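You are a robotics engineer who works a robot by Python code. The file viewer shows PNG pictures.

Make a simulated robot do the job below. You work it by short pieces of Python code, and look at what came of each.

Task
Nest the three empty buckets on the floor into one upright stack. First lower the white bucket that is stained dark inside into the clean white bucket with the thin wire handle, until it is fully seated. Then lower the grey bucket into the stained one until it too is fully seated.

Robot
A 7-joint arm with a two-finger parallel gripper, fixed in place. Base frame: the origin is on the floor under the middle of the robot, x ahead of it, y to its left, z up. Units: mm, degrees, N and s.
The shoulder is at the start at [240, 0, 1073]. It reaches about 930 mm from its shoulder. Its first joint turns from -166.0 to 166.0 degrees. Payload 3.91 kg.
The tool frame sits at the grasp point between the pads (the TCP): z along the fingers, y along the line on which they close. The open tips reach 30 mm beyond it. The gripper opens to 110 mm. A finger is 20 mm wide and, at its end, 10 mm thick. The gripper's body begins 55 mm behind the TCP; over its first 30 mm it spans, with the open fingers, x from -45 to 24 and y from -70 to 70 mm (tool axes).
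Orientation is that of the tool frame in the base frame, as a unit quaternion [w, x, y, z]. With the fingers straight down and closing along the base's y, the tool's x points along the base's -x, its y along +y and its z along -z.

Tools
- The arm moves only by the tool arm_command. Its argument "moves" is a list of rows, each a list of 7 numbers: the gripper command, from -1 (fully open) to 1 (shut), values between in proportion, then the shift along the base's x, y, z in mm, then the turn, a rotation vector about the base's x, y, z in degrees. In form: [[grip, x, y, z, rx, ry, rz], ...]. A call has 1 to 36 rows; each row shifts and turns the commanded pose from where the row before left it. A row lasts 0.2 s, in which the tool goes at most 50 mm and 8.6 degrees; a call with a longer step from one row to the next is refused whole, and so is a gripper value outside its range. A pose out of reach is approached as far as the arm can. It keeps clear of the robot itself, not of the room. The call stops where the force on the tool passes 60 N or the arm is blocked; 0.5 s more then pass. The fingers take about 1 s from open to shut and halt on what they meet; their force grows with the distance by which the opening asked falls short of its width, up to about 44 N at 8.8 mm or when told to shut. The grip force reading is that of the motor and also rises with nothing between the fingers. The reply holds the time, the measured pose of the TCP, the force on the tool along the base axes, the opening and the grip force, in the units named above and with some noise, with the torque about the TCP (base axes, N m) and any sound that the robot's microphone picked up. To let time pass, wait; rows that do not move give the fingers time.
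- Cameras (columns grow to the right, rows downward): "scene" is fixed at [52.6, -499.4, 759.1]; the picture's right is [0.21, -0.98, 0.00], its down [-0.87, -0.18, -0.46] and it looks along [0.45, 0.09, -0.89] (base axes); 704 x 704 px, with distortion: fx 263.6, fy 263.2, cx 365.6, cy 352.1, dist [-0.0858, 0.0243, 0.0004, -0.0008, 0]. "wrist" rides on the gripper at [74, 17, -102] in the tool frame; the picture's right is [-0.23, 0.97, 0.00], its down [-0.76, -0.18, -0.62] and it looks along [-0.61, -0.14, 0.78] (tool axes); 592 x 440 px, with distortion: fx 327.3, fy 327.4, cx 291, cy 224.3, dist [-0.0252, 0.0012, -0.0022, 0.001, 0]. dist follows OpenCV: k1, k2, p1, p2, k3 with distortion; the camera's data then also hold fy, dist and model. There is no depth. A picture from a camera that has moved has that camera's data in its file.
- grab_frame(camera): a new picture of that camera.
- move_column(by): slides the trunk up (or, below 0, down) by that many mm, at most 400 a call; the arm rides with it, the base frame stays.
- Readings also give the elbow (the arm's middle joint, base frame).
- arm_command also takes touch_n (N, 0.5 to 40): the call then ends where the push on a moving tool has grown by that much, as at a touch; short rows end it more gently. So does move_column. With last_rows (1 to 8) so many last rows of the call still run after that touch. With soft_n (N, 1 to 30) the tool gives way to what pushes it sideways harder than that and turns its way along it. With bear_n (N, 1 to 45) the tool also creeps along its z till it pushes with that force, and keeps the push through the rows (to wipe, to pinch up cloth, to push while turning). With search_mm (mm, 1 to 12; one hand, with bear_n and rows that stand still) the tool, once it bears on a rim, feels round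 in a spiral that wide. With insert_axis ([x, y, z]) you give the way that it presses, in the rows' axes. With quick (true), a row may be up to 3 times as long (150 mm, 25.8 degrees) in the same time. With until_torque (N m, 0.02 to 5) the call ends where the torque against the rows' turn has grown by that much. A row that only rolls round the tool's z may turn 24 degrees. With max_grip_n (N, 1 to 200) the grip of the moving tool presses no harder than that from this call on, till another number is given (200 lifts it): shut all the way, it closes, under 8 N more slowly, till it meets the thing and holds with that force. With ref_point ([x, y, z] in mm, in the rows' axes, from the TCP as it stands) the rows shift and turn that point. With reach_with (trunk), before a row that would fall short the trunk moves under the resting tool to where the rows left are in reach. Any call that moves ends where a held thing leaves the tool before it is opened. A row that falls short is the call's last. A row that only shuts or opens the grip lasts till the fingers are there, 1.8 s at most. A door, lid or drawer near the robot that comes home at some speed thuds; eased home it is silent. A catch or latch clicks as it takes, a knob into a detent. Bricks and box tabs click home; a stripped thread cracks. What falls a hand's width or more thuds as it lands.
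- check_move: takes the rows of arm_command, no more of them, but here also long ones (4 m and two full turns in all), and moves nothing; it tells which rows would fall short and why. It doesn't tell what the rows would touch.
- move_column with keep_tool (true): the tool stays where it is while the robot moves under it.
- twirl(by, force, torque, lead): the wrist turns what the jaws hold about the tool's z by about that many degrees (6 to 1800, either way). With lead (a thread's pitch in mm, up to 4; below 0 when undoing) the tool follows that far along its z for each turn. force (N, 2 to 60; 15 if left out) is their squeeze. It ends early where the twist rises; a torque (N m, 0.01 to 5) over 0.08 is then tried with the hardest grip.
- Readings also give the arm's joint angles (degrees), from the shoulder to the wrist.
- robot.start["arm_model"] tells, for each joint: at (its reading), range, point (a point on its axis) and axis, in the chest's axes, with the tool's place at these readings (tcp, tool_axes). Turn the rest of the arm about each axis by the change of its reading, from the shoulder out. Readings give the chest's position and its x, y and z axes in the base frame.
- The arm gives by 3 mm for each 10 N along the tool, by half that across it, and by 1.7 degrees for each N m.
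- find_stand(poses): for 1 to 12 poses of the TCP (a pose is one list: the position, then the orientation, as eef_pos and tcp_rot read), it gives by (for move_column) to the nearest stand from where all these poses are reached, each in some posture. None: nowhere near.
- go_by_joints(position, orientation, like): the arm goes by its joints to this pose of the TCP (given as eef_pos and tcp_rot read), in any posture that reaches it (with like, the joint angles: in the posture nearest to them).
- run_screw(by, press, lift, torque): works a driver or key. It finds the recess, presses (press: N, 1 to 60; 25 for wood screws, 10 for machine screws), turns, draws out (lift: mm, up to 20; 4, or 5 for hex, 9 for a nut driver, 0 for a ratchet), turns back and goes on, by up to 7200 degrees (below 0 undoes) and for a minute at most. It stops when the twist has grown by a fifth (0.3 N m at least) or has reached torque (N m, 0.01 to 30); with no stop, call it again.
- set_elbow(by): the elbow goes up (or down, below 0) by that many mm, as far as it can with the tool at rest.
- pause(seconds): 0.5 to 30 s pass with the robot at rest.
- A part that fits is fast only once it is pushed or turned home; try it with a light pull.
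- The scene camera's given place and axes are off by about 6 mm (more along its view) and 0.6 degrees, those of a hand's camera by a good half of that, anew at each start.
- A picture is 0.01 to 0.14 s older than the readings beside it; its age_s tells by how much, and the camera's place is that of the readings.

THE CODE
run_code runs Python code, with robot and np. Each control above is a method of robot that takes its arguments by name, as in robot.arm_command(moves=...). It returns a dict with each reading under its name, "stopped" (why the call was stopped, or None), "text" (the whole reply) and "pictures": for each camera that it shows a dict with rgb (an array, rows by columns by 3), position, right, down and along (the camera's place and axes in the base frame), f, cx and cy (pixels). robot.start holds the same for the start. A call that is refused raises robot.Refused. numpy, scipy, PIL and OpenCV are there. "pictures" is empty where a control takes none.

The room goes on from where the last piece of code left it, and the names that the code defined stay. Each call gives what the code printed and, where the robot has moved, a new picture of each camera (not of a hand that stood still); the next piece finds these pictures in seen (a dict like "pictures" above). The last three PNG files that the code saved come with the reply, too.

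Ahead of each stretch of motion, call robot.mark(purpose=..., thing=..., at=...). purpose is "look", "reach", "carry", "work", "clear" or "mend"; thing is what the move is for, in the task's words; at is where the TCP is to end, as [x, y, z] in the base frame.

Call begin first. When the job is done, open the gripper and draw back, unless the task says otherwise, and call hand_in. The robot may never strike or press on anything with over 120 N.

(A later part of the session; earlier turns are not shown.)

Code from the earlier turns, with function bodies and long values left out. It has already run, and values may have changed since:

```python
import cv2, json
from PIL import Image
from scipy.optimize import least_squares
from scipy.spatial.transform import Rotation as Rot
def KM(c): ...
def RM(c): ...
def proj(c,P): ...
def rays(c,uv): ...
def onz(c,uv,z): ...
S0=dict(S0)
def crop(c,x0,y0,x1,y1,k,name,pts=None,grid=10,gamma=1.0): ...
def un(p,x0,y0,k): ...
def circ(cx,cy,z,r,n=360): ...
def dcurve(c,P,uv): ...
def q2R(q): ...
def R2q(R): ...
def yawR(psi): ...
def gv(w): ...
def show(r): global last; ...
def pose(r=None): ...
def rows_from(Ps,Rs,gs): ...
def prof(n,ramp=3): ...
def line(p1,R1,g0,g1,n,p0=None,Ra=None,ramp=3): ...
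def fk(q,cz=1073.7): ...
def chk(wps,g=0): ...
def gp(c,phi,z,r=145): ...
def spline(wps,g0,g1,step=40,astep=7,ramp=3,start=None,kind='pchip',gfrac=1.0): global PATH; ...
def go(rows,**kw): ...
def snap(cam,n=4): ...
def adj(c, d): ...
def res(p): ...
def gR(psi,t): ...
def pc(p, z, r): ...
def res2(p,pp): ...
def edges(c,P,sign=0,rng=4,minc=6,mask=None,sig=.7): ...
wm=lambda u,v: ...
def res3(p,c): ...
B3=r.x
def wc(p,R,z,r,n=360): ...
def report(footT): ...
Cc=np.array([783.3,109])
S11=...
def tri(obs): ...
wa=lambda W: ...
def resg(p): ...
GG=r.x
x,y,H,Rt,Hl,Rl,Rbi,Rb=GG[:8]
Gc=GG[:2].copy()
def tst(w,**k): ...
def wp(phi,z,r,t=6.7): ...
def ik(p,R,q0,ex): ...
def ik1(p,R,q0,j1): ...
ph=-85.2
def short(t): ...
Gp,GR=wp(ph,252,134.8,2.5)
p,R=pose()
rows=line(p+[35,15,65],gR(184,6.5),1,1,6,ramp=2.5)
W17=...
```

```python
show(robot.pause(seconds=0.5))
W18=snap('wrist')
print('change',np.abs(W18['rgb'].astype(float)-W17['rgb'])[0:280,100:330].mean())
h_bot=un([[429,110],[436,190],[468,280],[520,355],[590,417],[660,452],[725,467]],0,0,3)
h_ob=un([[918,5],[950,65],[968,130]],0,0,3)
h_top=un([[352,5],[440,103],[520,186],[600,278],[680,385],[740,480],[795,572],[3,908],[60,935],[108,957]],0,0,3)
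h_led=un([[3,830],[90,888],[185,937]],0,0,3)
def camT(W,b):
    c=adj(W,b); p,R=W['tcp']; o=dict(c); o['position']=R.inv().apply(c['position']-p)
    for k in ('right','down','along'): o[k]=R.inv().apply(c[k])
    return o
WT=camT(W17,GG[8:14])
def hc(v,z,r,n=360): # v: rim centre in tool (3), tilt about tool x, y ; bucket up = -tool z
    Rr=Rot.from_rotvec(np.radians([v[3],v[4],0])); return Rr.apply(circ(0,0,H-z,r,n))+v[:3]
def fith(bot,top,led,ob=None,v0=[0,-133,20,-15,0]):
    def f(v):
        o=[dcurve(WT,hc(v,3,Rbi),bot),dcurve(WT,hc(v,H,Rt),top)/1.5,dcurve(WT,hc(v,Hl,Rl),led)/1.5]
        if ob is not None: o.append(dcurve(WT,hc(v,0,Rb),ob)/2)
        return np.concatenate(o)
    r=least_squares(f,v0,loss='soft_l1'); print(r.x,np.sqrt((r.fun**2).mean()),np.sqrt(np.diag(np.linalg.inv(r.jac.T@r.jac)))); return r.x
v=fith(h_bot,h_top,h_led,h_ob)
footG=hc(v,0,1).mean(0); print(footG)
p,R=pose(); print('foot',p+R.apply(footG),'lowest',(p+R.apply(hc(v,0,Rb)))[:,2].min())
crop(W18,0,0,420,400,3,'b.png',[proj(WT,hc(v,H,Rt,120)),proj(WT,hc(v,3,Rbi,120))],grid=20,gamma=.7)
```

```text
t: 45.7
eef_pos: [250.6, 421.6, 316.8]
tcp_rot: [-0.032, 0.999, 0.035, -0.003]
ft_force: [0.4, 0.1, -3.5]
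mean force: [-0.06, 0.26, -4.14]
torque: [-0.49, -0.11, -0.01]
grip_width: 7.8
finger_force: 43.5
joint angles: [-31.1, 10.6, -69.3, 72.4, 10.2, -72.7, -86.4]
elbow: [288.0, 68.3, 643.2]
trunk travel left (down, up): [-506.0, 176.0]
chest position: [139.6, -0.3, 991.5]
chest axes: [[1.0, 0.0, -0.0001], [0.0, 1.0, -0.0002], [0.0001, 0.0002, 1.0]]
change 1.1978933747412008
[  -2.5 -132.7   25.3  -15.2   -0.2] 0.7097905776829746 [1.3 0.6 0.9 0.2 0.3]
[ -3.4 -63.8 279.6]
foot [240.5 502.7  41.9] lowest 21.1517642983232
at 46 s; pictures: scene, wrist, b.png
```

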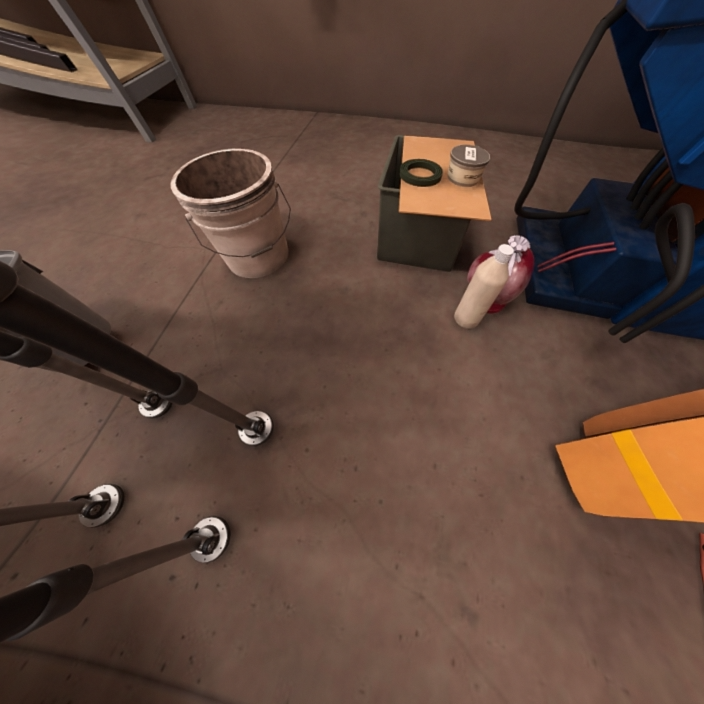

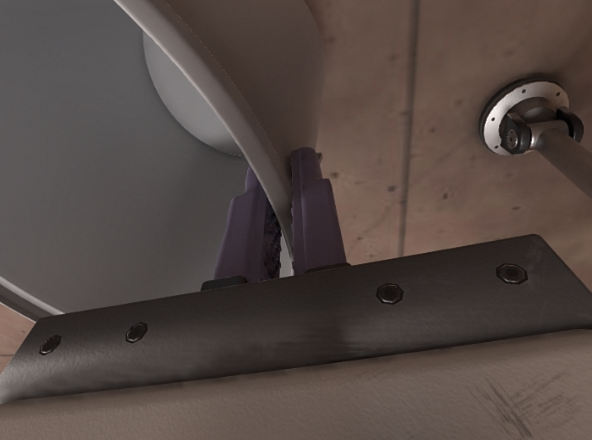

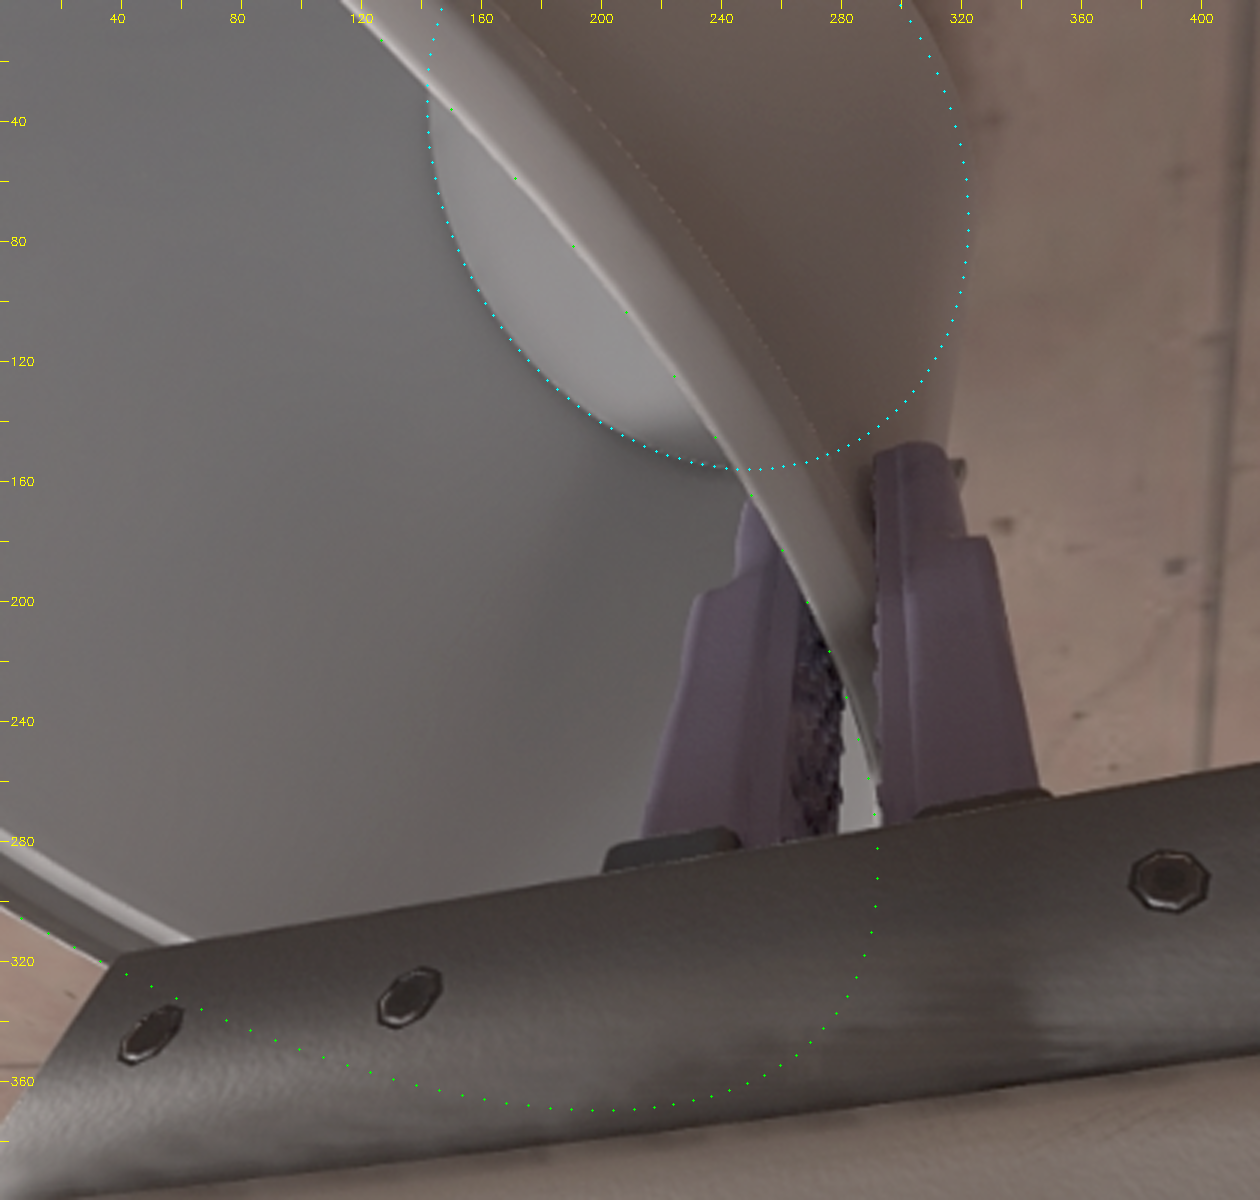

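```python
S17=snap('scene'); print('stack change',np.abs(S17['rgb'].astype(float)-S11['rgb'])[145:280,170:295].mean())
print('bench leg',onz(S0,[[152,141]],0))
Rf=gR(100,15.2); pf=np.r_[Cc,368]-Rf.apply(footG); print(pf)
rows=spline([([390,395,480],gR(168,13)),([525,290,615],gR(142,15.2)),(pf,Rf)],1,1,step=34,astep=5.5,ramp=4)
print(len(rows),robot.check_move(moves=rows+[[1,0,0,-280,0,0,0]])['text']); report(footG)
```

```text
stack change 2.879743209876543
bench leg [[1627.9 1208.6    0. ]]
[651.1  82.2 621.1]
25 every row is in reach
[ 250.6  421.6  316.8 -176.    -0.2   -3.7] [240.5 502.7  41.9] to clean 671, to board 1078
[ 254.2  421.6  321.3 -176.3   -0.2   -4. ] [244.4 504.2  46.8] to clean 668, to board 1078
[ 262.9  421.3  332.1 -177.    -0.2   -4.8] [254.  507.8  58.8] to clean 663, to board 1076
[ 276.8  420.4  349.2 -178.2   -0.2   -6. ] [269.8 512.9  77.8] to clean 653, to board 1074
[ 296.   418.1  372.5 -180.1   -0.1   -7.6] [292.3 518.3 103.8] to clean 639, to board 1069
[ 316.9  414.4  397.4 -182.4   -0.1   -9.2] [317.7 522.2 131.6] to clean 622, to board 1062
[ 338.   409.7  422.  -185.    -0.   -10.6] [344.3 523.9 159. ] to clean 604, to board 1053
[ 359.3  404.1  446.2 -187.7   -0.   -11.8] [371.9 523.2 185.6] to clean 584, to board 1042
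[ 380.8  397.8  470.  -190.7   -0.   -12.7] [400.4 520.1 211.3] to clean 562, to board 1029
[ 402.2  390.5  493.7 -193.8    0.   -13.3] [429.  514.1 236.3] to clean 538, to board 1015
[ 421.9  380.5  517.8 -197.     0.   -13.8] [456.2 504.4 261.4] to clean 513, to board 997
[ 440.8  368.2  541.5 -200.2    0.   -14.2] [482.7 491.6 286. ] to clean 487, to board 977
[ 459.4  353.8  564.2 -203.7    0.   -14.5] [509.2 476.  309.6] to clean 458, to board 956
[ 478.3  337.3  585.2 -207.4    0.   -14.8] [536.7 457.1 331.3] to clean 427, to board 931
[ 498.1  318.3  602.9 -211.7    0.   -15.1] [565.7 434.3 349.5] to clean 391, to board 902
[ 519.3  296.2  614.  -216.6    0.   -15.2] [597.  406.4 360.9] to clean 351, to board 869
[ 540.1  272.7  616.2 -221.9    0.   -15.2] [627.6 375.3 363.1] to clean 309, to board 834
[ 559.2  248.2  617.6 -227.2    0.   -15.2] [655.8 342.3 364.5] to clean 266, to board 797
[ 576.9  222.8  618.7 -232.5    0.   -15.2] [681.8 307.6 365.6] to clean 223, to board 760
[ 593.4  196.7  619.6 -237.8    0.   -15.2] [705.6 271.5 366.5] to clean 180, to board 723
[ 608.7  170.   620.3 -243.1    0.   -15.2] [727.4 234.2 367.2] to clean 137, to board 684
[ 623.   143.   620.7 -248.4    0.   -15.2] [747.1 195.9 367.6] to clean 94, to board 646
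[ 635.3  117.6  621.  -253.3    0.   -15.2] [763.5 159.7 367.9] to clean 54, to board 610
[ 643.8   98.9  621.1 -256.8    0.   -15.2] [774.4 133.  368. ] to clean 26, to board 584
[ 649.    87.1  621.1 -259.1    0.   -15.2] [780.8 116.  368. ] to clean 7, to board 567
[ 651.1   82.2  621.1 -260.     0.   -15.2] [783.3 109.  368. ] to clean 0, to board 560
at 46 s; pictures: scene, wrist
```

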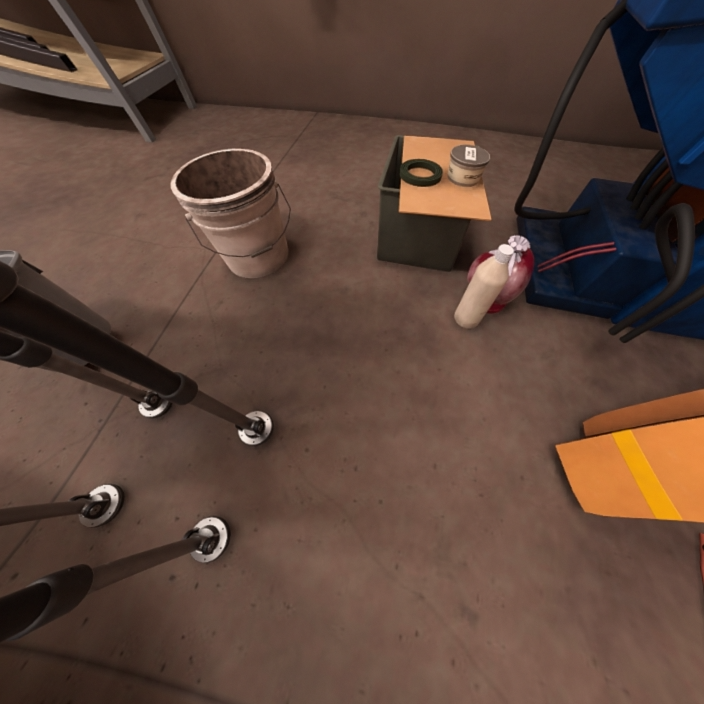

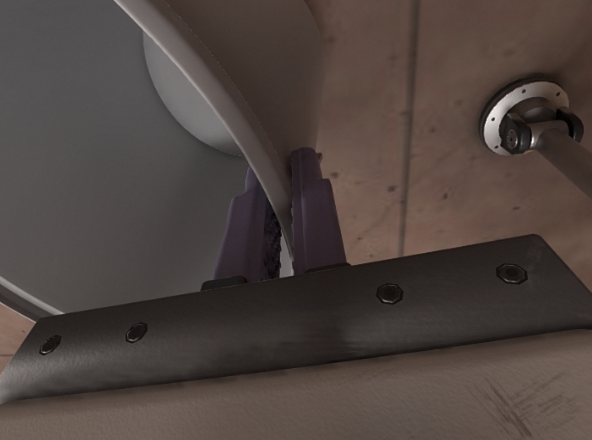

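```python
pf=np.r_[Cc,372]-Rf.apply(footG)
robot.mark(purpose='carry',thing='grey bucket',at=[float(pf[0]),float(pf[1]),370.])
rows=spline([([390,395,482],gR(168,13)),([525,290,622],gR(142,15.2)),(pf,Rf)],1,1,step=34,astep=5.5,ramp=4)
if go(rows):
    W19=snap('wrist'); S19=snap('scene'); w=adj(W19,GG[8:14]); sc=adj(S19,B3[:6]); p,R=pose(); print(p+R.apply(footG),p+R.apply(v[:3]))
    cs=[circ(*Cc,331,154),circ(*Cc,331,137.9),p+R.apply(hc(v,3,Rbi)),p+R.apply(hc(v,H,Rt))]
    crop(W19,0,0,592,440,2,'a.png',[proj(w,c[::2]) for c in cs],grid=20,gamma=.8)
    crop(S19,60,0,330,290,4,'b.png',[proj(sc,c[::4]) for c in cs],gamma=.8)
```

```text
t: 51.8
eef_pos: [650.5, 83.1, 625.0]
tcp_rot: [-0.104, 0.76, -0.635, 0.086]
ft_force: [0.0, 0.5, -4.6]
torque: [-0.17, 0.57, 0.0]
grip_width: 7.8
finger_force: 43.6
joint angles: [13.8, 3.5, -26.2, 124.1, 1.2, -111.6, -87.2]
elbow: [295.8, 2.3, 635.9]
joints allow a turn about the tool's z of: [260.0, -80.0]
trunk travel left (down, up): [-506.0, 176.0]
chest position: [139.8, -0.5, 991.5]
chest axes: [[1.0, 0.0, -0.0005], [0.0, 1.0, 0.0], [0.0005, 0.0, 1.0]]
[783.9 111.  372.7] [782.6 109.5 636.2]
at 52 s; pictures: scene, wrist, a.png, b.png
```

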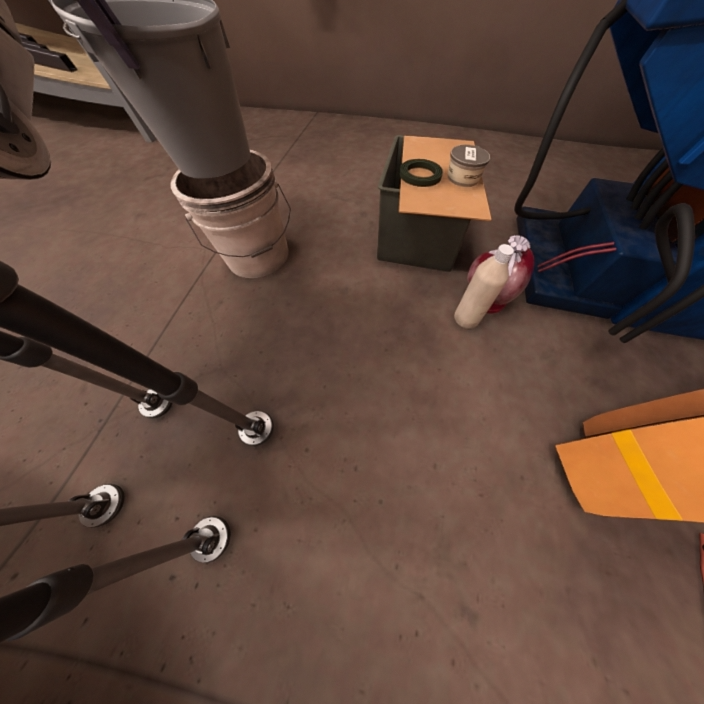

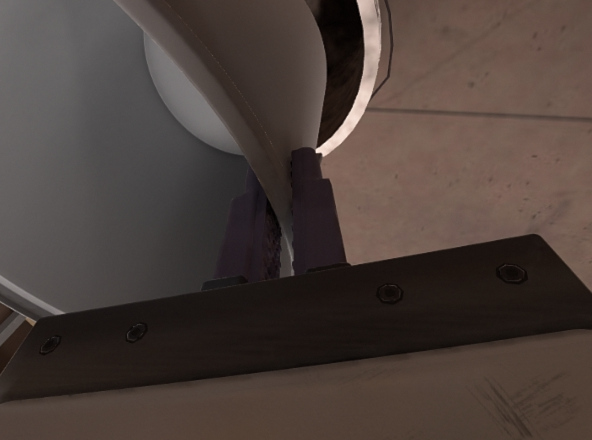

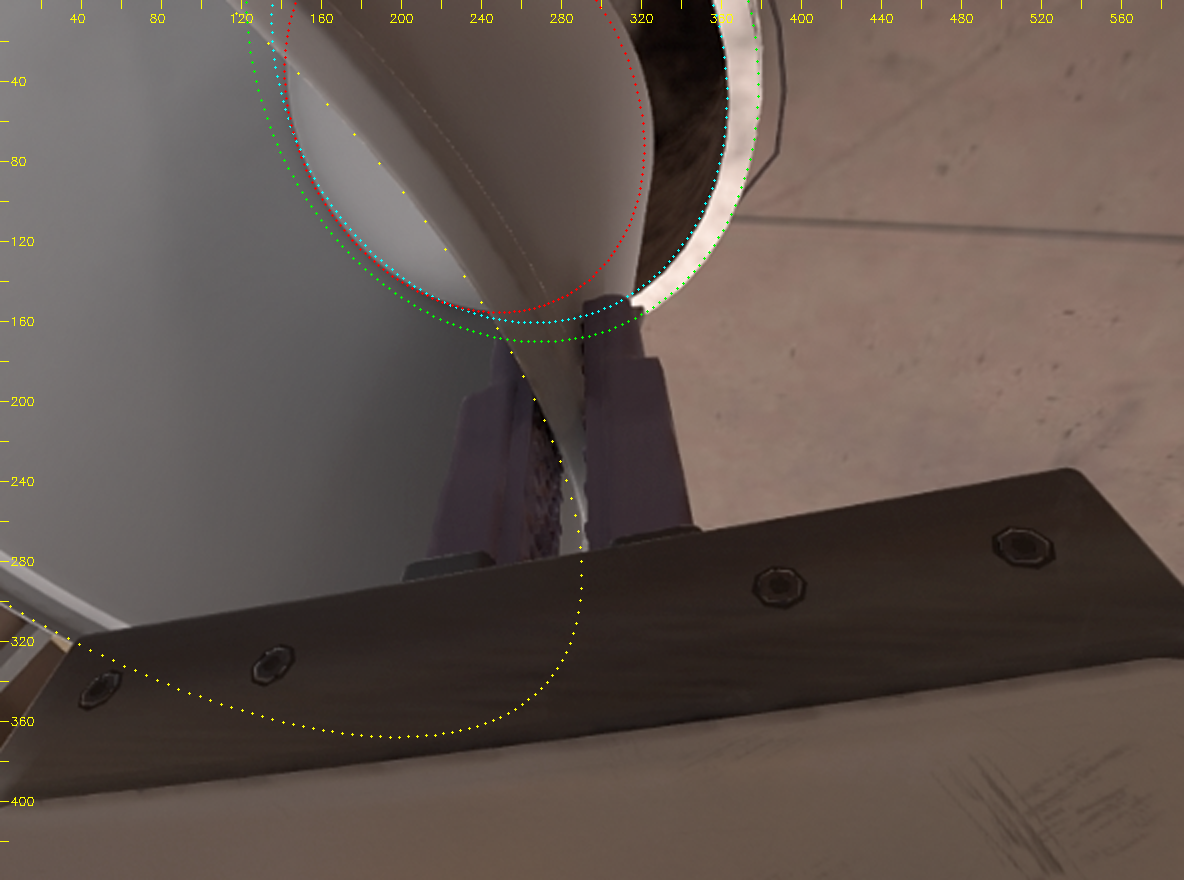

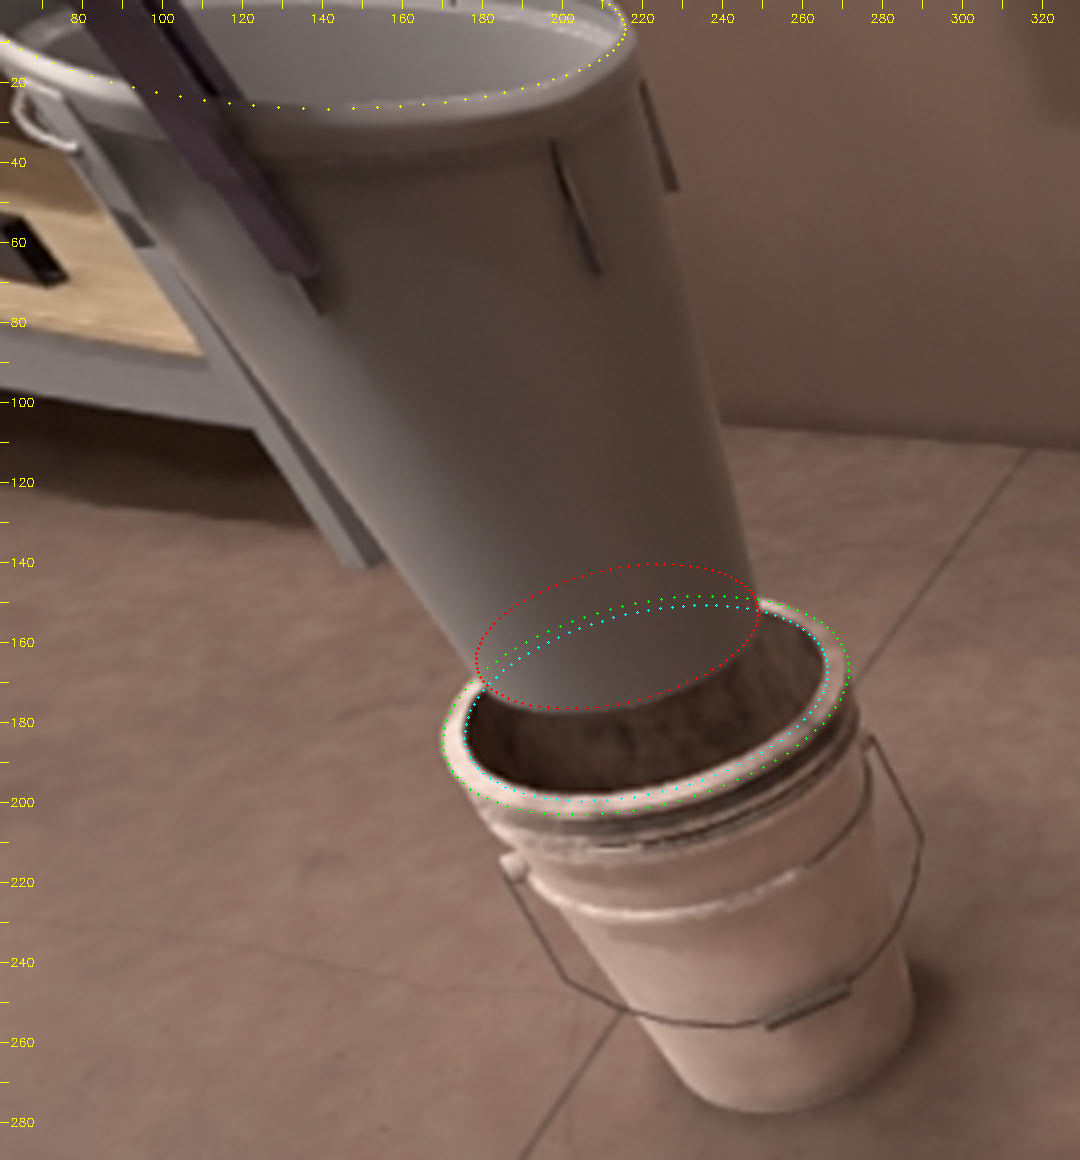

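```python
Rf=gR(100,15.4); pf=np.r_[Cc,150]-Rf.apply(footG)+[1,0,0]
if go(line(pf,Rf,1,1,12,ramp=3.5)):
    W20=snap('wrist'); p,R=pose(); c=p+R.apply(v[:3]); print(p+R.apply(footG),c)
    d=np.r_[Cc-c[:2],-40]
    go(line(p+d,Rf,1,1,10,ramp=1),touch_n=5)
    W21=snap('wrist'); S21=snap('scene'); w=adj(W21,GG[8:14]); sc=adj(S21,B3[:6]); p,R=pose(); print(p+R.apply(footG),p+R.apply(v[:3]))
    cs=[circ(*Cc,331,154),circ(*Cc,331,137.9),p+R.apply(hc(v,3,Rbi)),p+R.apply(hc(v,H,Rt))]
    crop(W21,0,0,420,400,3,'a.png',[proj(w,c[::3]) for c in cs],grid=20,gamma=.8)
    crop(S21,140,100,310,290,6,'b.png',gamma=.8)
```

```text
t: 54.8
eef_pos: [650.6, 81.7, 402.6]
tcp_rot: [-0.101, 0.759, -0.637, 0.087]
ft_force: [-0.3, 0.7, -4.0]
torque: [-0.17, 0.6, 0.01]
grip_width: 7.8
finger_force: 44.1
joint angles: [13.7, -5.3, -23.1, 95.9, -2.1, -75.7, -90.7]
elbow: [239.6, 14.3, 630.3]
joints allow a turn about the tool's z of: [330.0, -80.0]
trunk travel left (down, up): [-506.0, 176.0]
chest position: [139.7, -0.5, 991.5]
chest axes: [[1.0, 0.0, -0.0003], [0.0, 1.0, -0.0001], [0.0003, 0.0001, 1.0]]
[783.5 107.6 149.8] [782.8 107.5 413.3]
t: 56.9
eef_pos: [650.2, 84.0, 379.7]
tcp_rot: [-0.103, 0.759, -0.637, 0.085]
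ft_force: [0.2, 0.0, -1.0]
torque: [-0.14, 0.59, 0.04]
grip_width: 7.8
finger_force: 44.5
joint angles: [13.4, -5.1, -23.0, 92.1, -1.8, -71.9, -90.5]
elbow: [239.8, 11.6, 626.6]
joints allow a turn about the tool's z of: [260.0, -80.0]
trunk travel left (down, up): [-506.0, 176.0]
chest position: [139.7, -0.5, 991.5]
chest axes: [[1.0, 0.0, -0.0003], [0.0, 1.0, 0.0], [0.0003, 0.0, 1.0]]
stopped in row 8: the force on the tool changed by as much as was asked; the commanded pose now lies on the row's line, as far along as the tool got
[783.  111.4 127. ] [782.4 109.8 390.5]
at 57 s; pictures: scene, wrist, a.png, b.png
```

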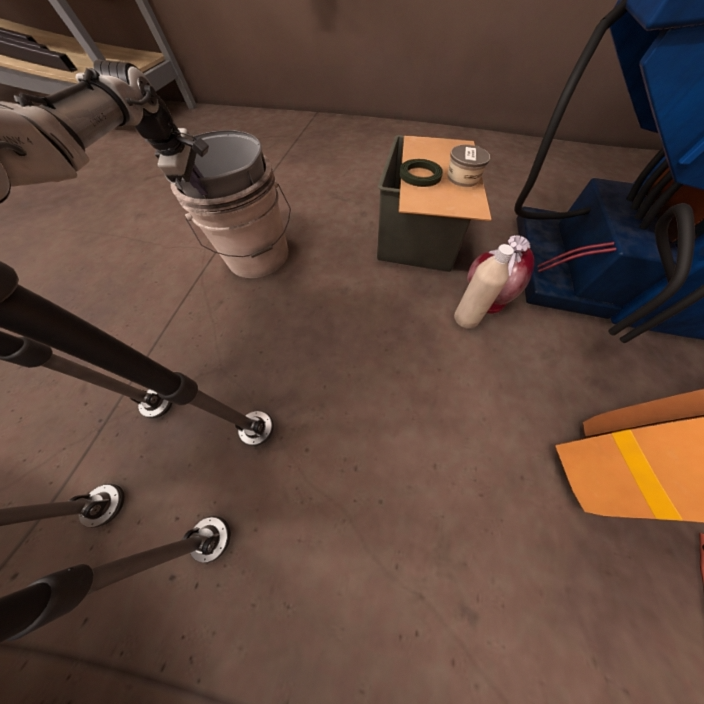

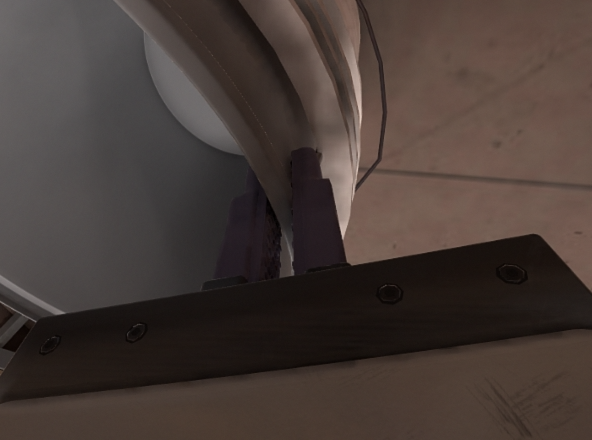

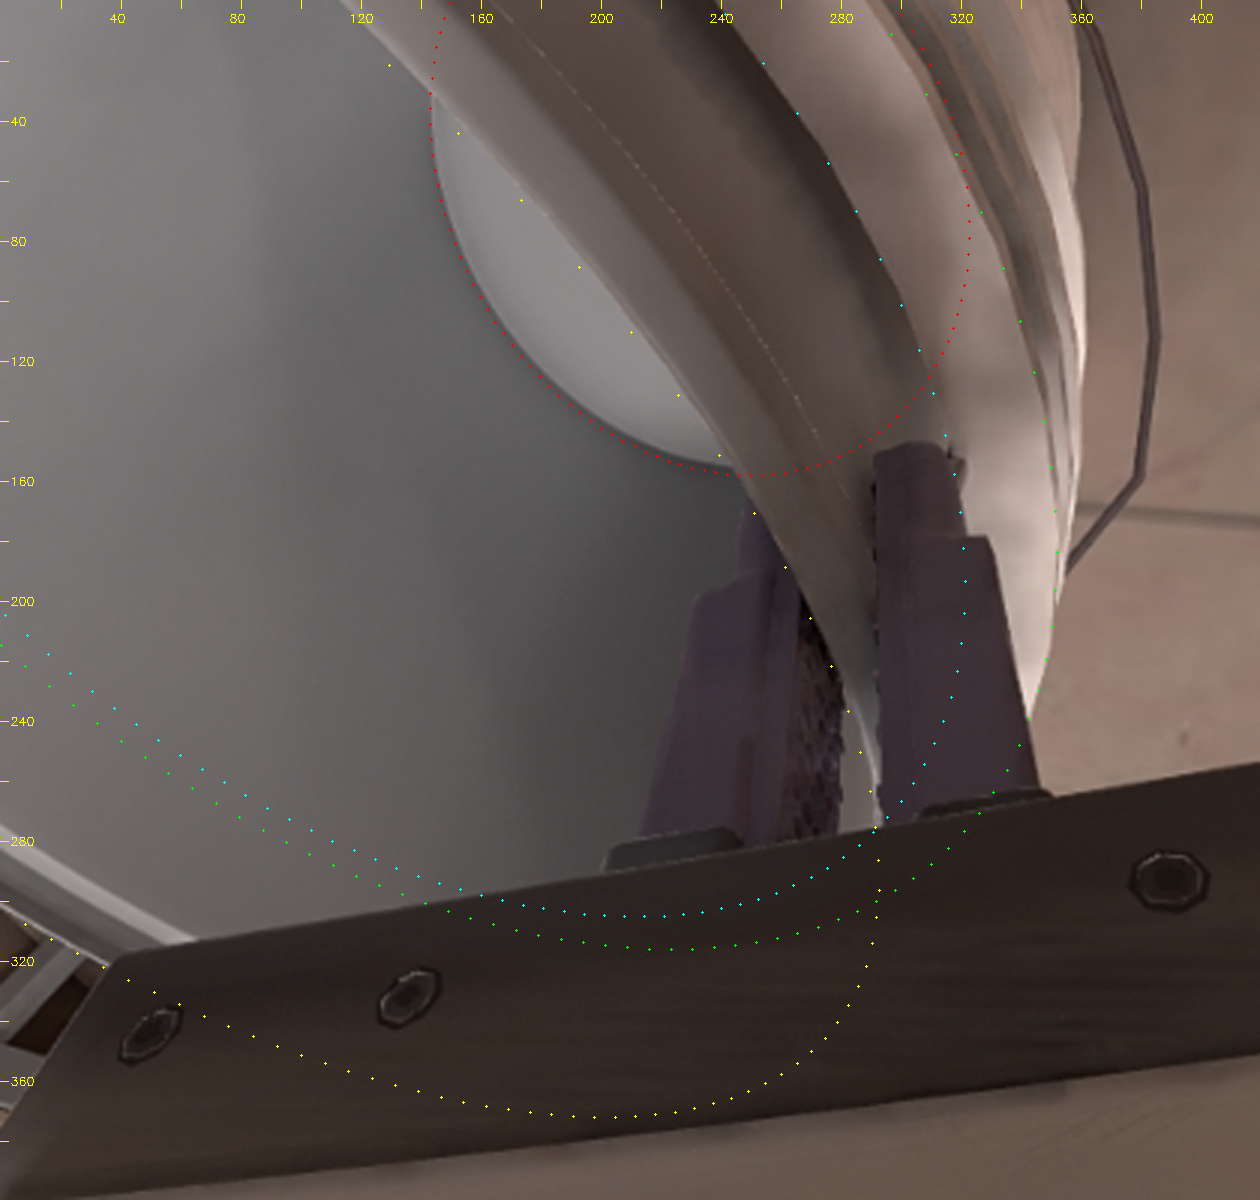

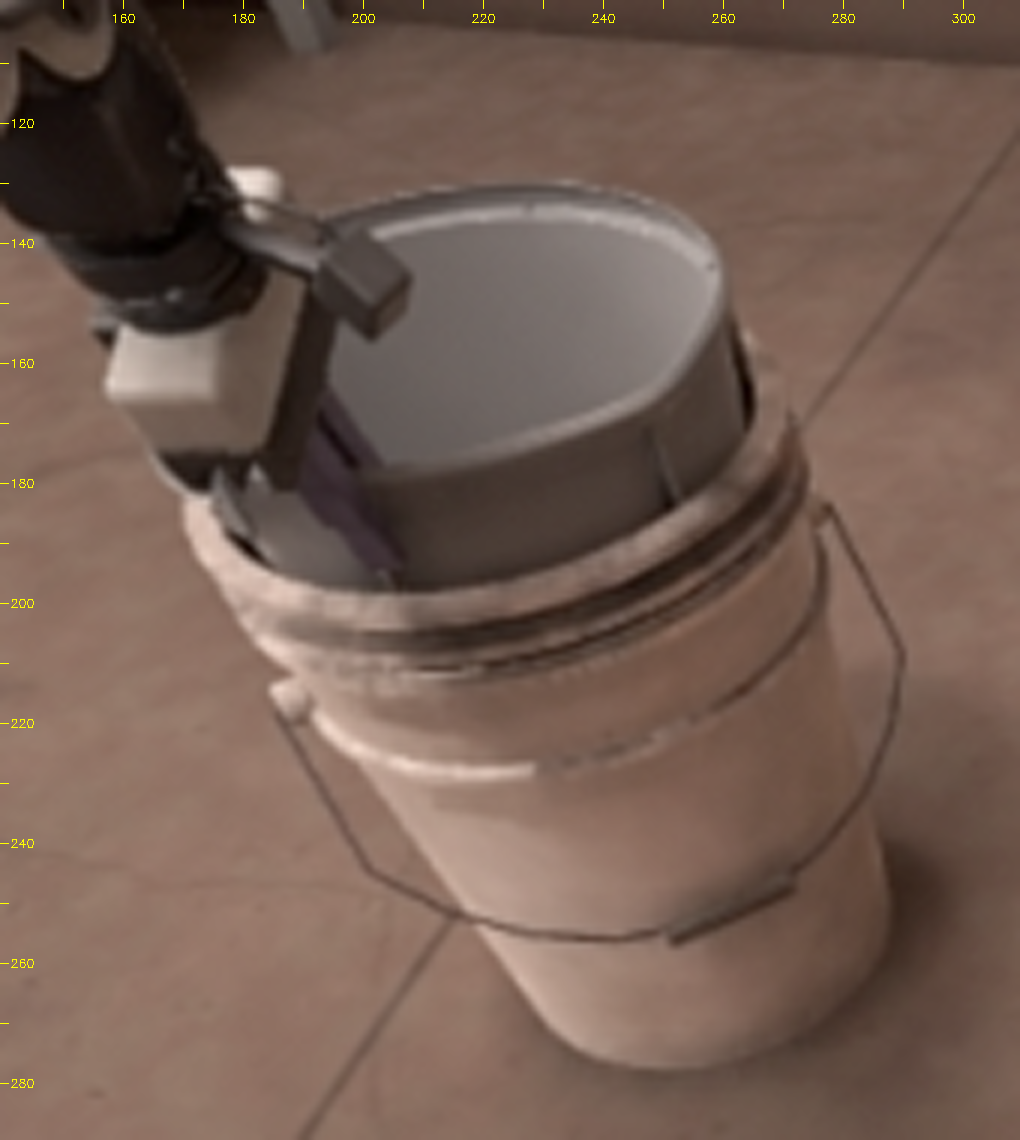

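```python
S21=snap('scene',8); W21=snap('wrist',6)
sc=adj(S21,B3[:6]); p,R=pose()
# stained rim centre from the unobstructed scene picture
e_in=edges(adj(S11,B3[:6]),circ(*Cc,331,137.9,60),+1,2); e_out=edges(adj(S11,B3[:6]),circ(*Cc,331,154,60),-1,2,mask=lambda u,v_:v_<184-(u-170)*.17)
r=least_squares(lambda q:np.r_[dcurve(sc,circ(q[0],q[1],332,q[2]),e_in),dcurve(sc,circ(q[0],q[1],332,q[3]),e_out)],[*Cc,138,154],loss='soft_l1',f_scale=.3); print('stained by scene',r.x,np.sqrt((r.fun**2).mean()))
# stained rim in the hand pictures
for W in (W20,W21):
    w=adj(W,GG[8:14]); e1=edges(w,circ(*Cc,332,137.9,360),+1,7,minc=4,mask=lambda u,v_:u>200 and v_<105)
    P=onz(w,e1,332); print(np.c_[np.degrees(np.arctan2(P[:,1]-Cc[1],P[:,0]-Cc[0]))%360,np.linalg.norm(P[:,:2]-Cc,axis=1)][::3].T)
f=onz(w,[[321.5,152.7],[316,150]],332); print(np.linalg.norm(f[:,:2]-Cc,axis=1),np.degrees(np.arctan2(f[:,1]-Cc[1],f[:,0]-Cc[0]))%360)
c=p+R.apply(v[:3])
crop(S21,160,120,290,215,10,'b.png',[proj(sc,circ(*c,Rt,60)),proj(sc,circ(*Cc,332,137.9,60)),proj(sc,[gp(c,a,z,139.5) for a in range(190,550,60) for z in (335,350,365)])],gamma=.7)
crop(W21,270,100,370,200,10,'a.png',gamma=.6)
```

```text
stained by scene [785.5 111.4 136.7 152.1] 0.15874955431983898
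[[198.  201.  204.  207.  209.9 212.9 215.9]
 [139.8 140.2 139.8 139.7 139.9 139.6 139.4]]
[[201.  204.  207.  210.  213.  216.  219. ]
 [138.6 138.4 138.3 138.5 138.2 138.1 138.3]]
[140.7 138.3] [190.2 191. ]
at 57 s; pictures: b.png, a.png
```

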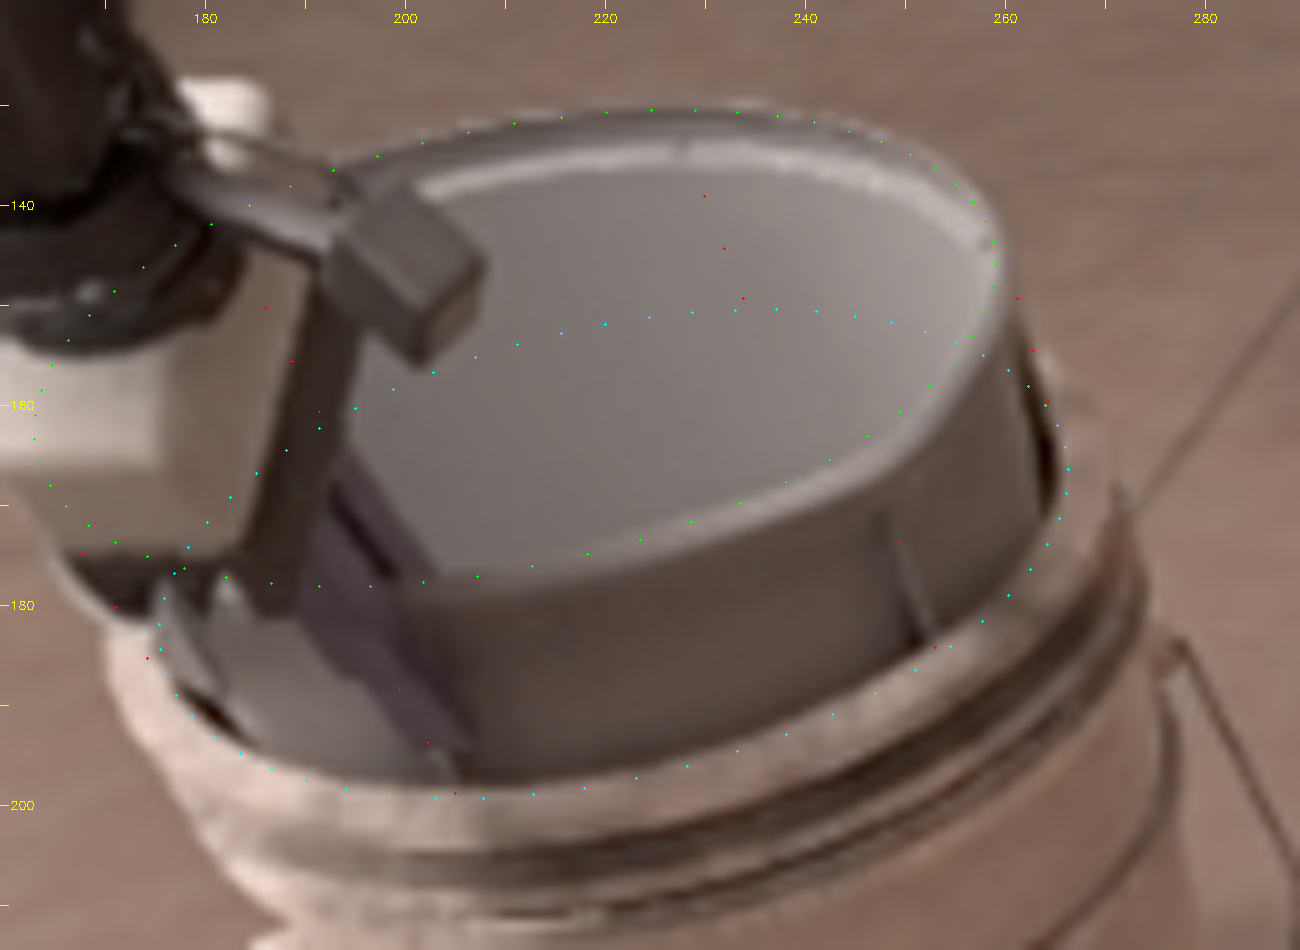

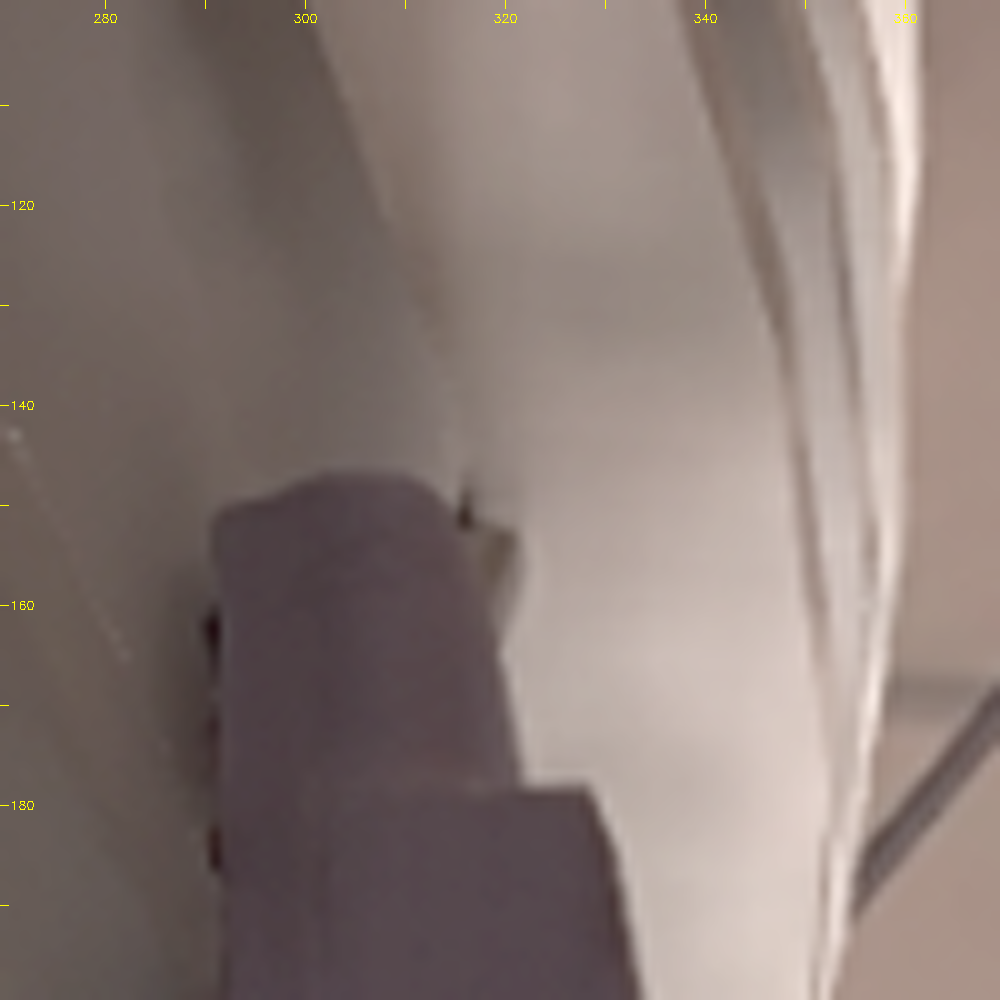

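```python
p,R=pose()
robot.mark(purpose='work',thing='grey bucket',at=[float(x) for x in p+[1,0,-1]])
rv=R.apply([-1,0,0])*0.8
go([[1,0.5,0,-0.7,*map(float,rv)]]*2+[[1,0,0,0,0,0,0]]*2)
W22=snap('wrist'); S22=snap('scene')
crop(S22,160,120,290,215,10,'b.png',gamma=.7)
p,R=pose(); print(p+R.apply(footG),p+R.apply(v[:3]))
```

```text
t: 57.7
eef_pos: [650.5, 84.2, 380.7]
tcp_rot: [-0.1, 0.759, -0.638, 0.083]
ft_force: [-1.1, -1.5, -1.0]
mean force: [-1.52, -0.35, -1.1]
torque: [-0.05, -0.09, -0.04]
grip_width: 7.6
finger_force: 44.2
joint angles: [13.3, -4.7, -23.0, 91.7, -1.7, -72.5, -90.3]
elbow: [245.3, 13.0, 631.2]
joints allow a turn about the tool's z of: [260.0, -80.0]
trunk travel left (down, up): [-506.0, 176.0]
chest position: [139.5, -0.5, 991.6]
chest axes: [[1.0, 0.0, 0.0], [0.0, 1.0, 0.0], [0.0, 0.0, 1.0]]
[781.5 111.  127. ] [782.8 109.8 390.5]
at 58 s; pictures: scene, wrist, b.png
```

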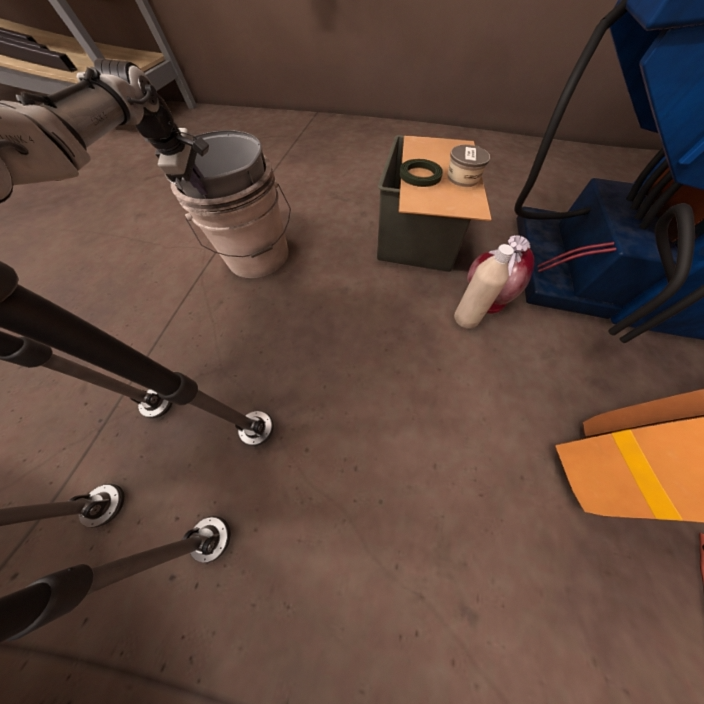

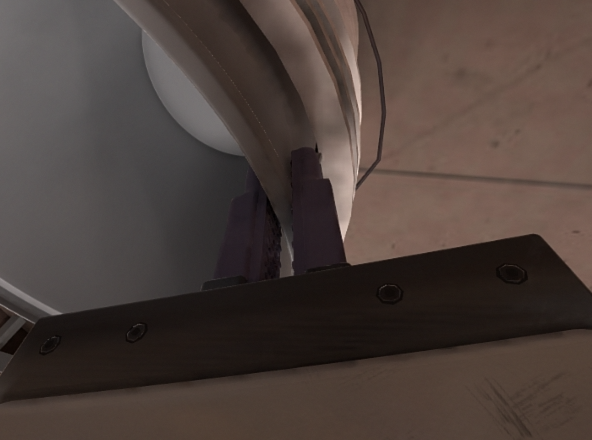

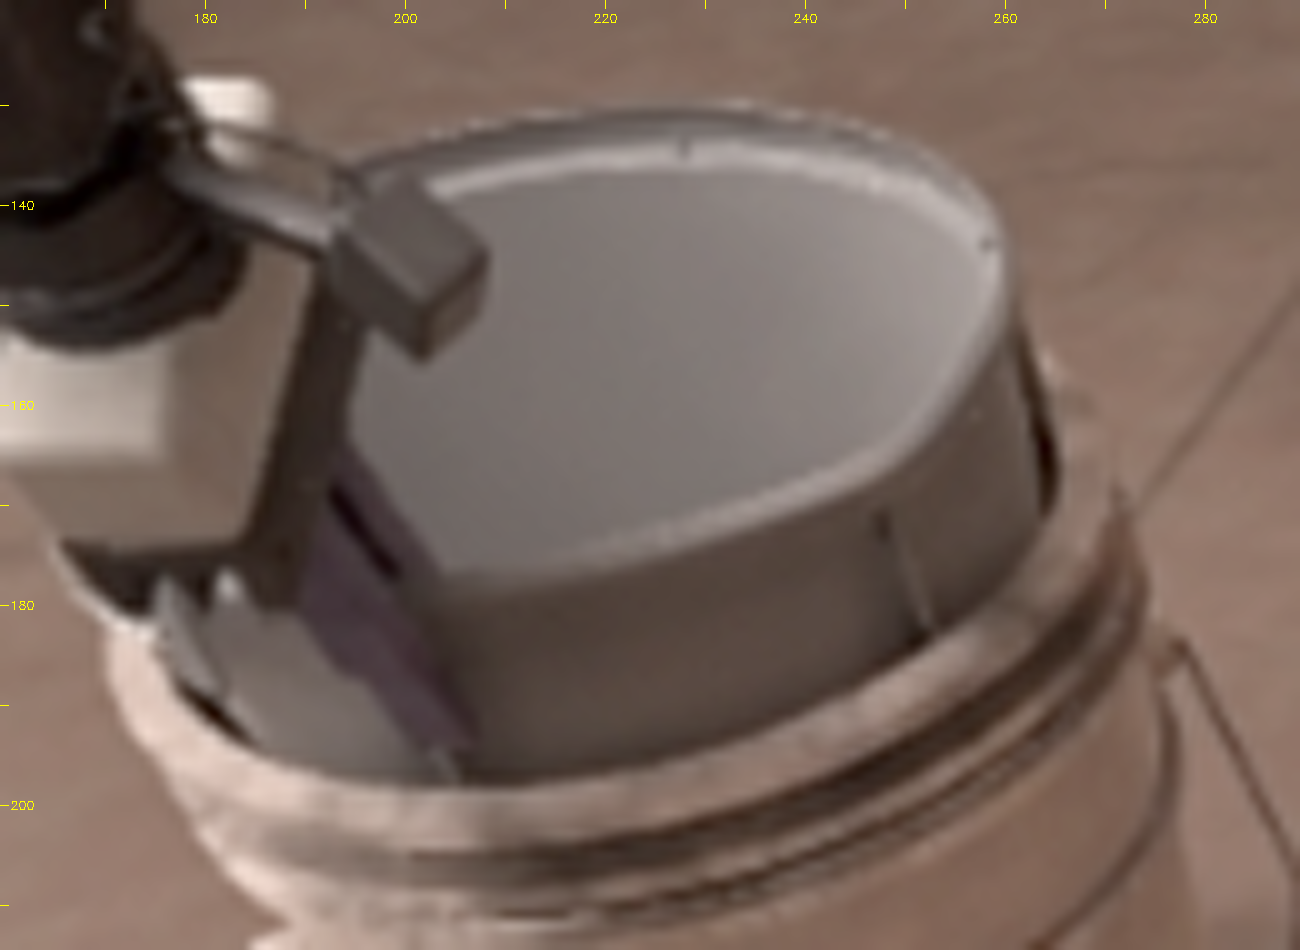

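```python
p,R=pose()
robot.mark(purpose='work',thing='grey bucket',at=[float(x) for x in p+[0,0,-1]])
go([[1,0,0,-2,0,0,0]]+[[1,0,0,0,0,0,0]]*2)
```

```text
t: 58.4
eef_pos: [651.7, 83.4, 381.5]
tcp_rot: [-0.1, 0.759, -0.638, 0.082]
ft_force: [-0.5, -0.4, 3.3]
mean force: [-1.69, -0.33, 4.21]
torque: [0.02, -0.01, 0.06]
grip_width: 7.6
finger_force: 44.4
joint angles: [13.3, -4.4, -23.1, 91.4, -1.6, -72.5, -90.2]
elbow: [246.7, 13.2, 628.7]
joints allow a turn about the tool's z of: [260.0, -80.0]
trunk travel left (down, up): [-506.0, 176.0]
chest position: [139.3, -0.5, 991.6]
chest axes: [[1.0, 0.0, 0.0003], [0.0, 1.0, 0.0], [-0.0003, 0.0, 1.0]]
at 58 s; pictures: scene, wrist
```

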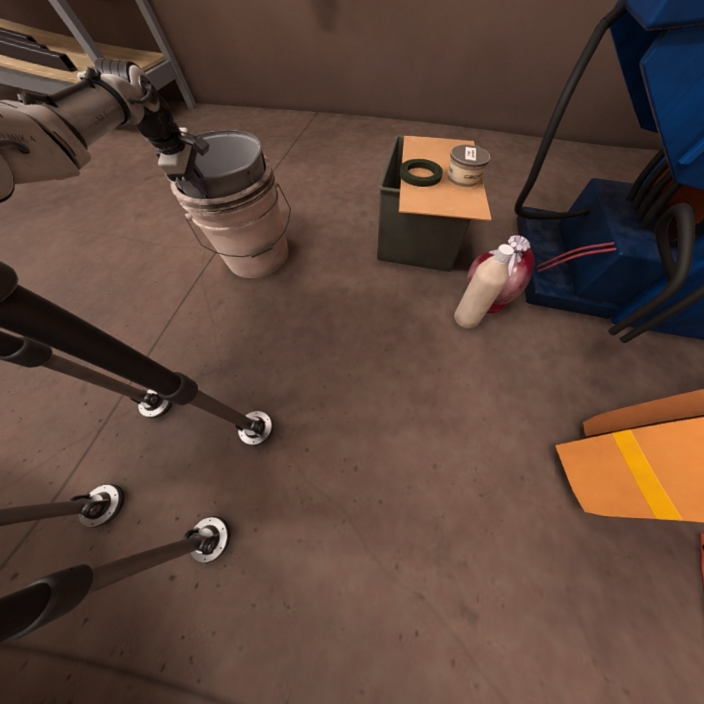

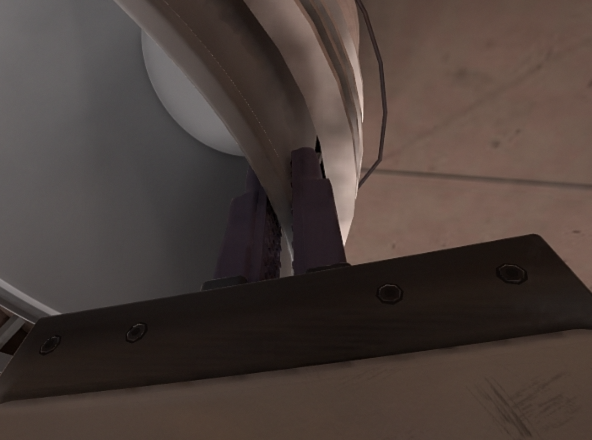

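```python
W23=snap('wrist',6)
Image.fromarray(np.hstack([cv2.resize((255*(W['rgb'][110:190,295:345]/255.)**.6).astype(np.uint8),None,fx=9,fy=9,interpolation=cv2.INTER_CUBIC) for W in (W21,W22,W23)])).save('b.png')
```

```text
at 58 s; pictures: b.png
```

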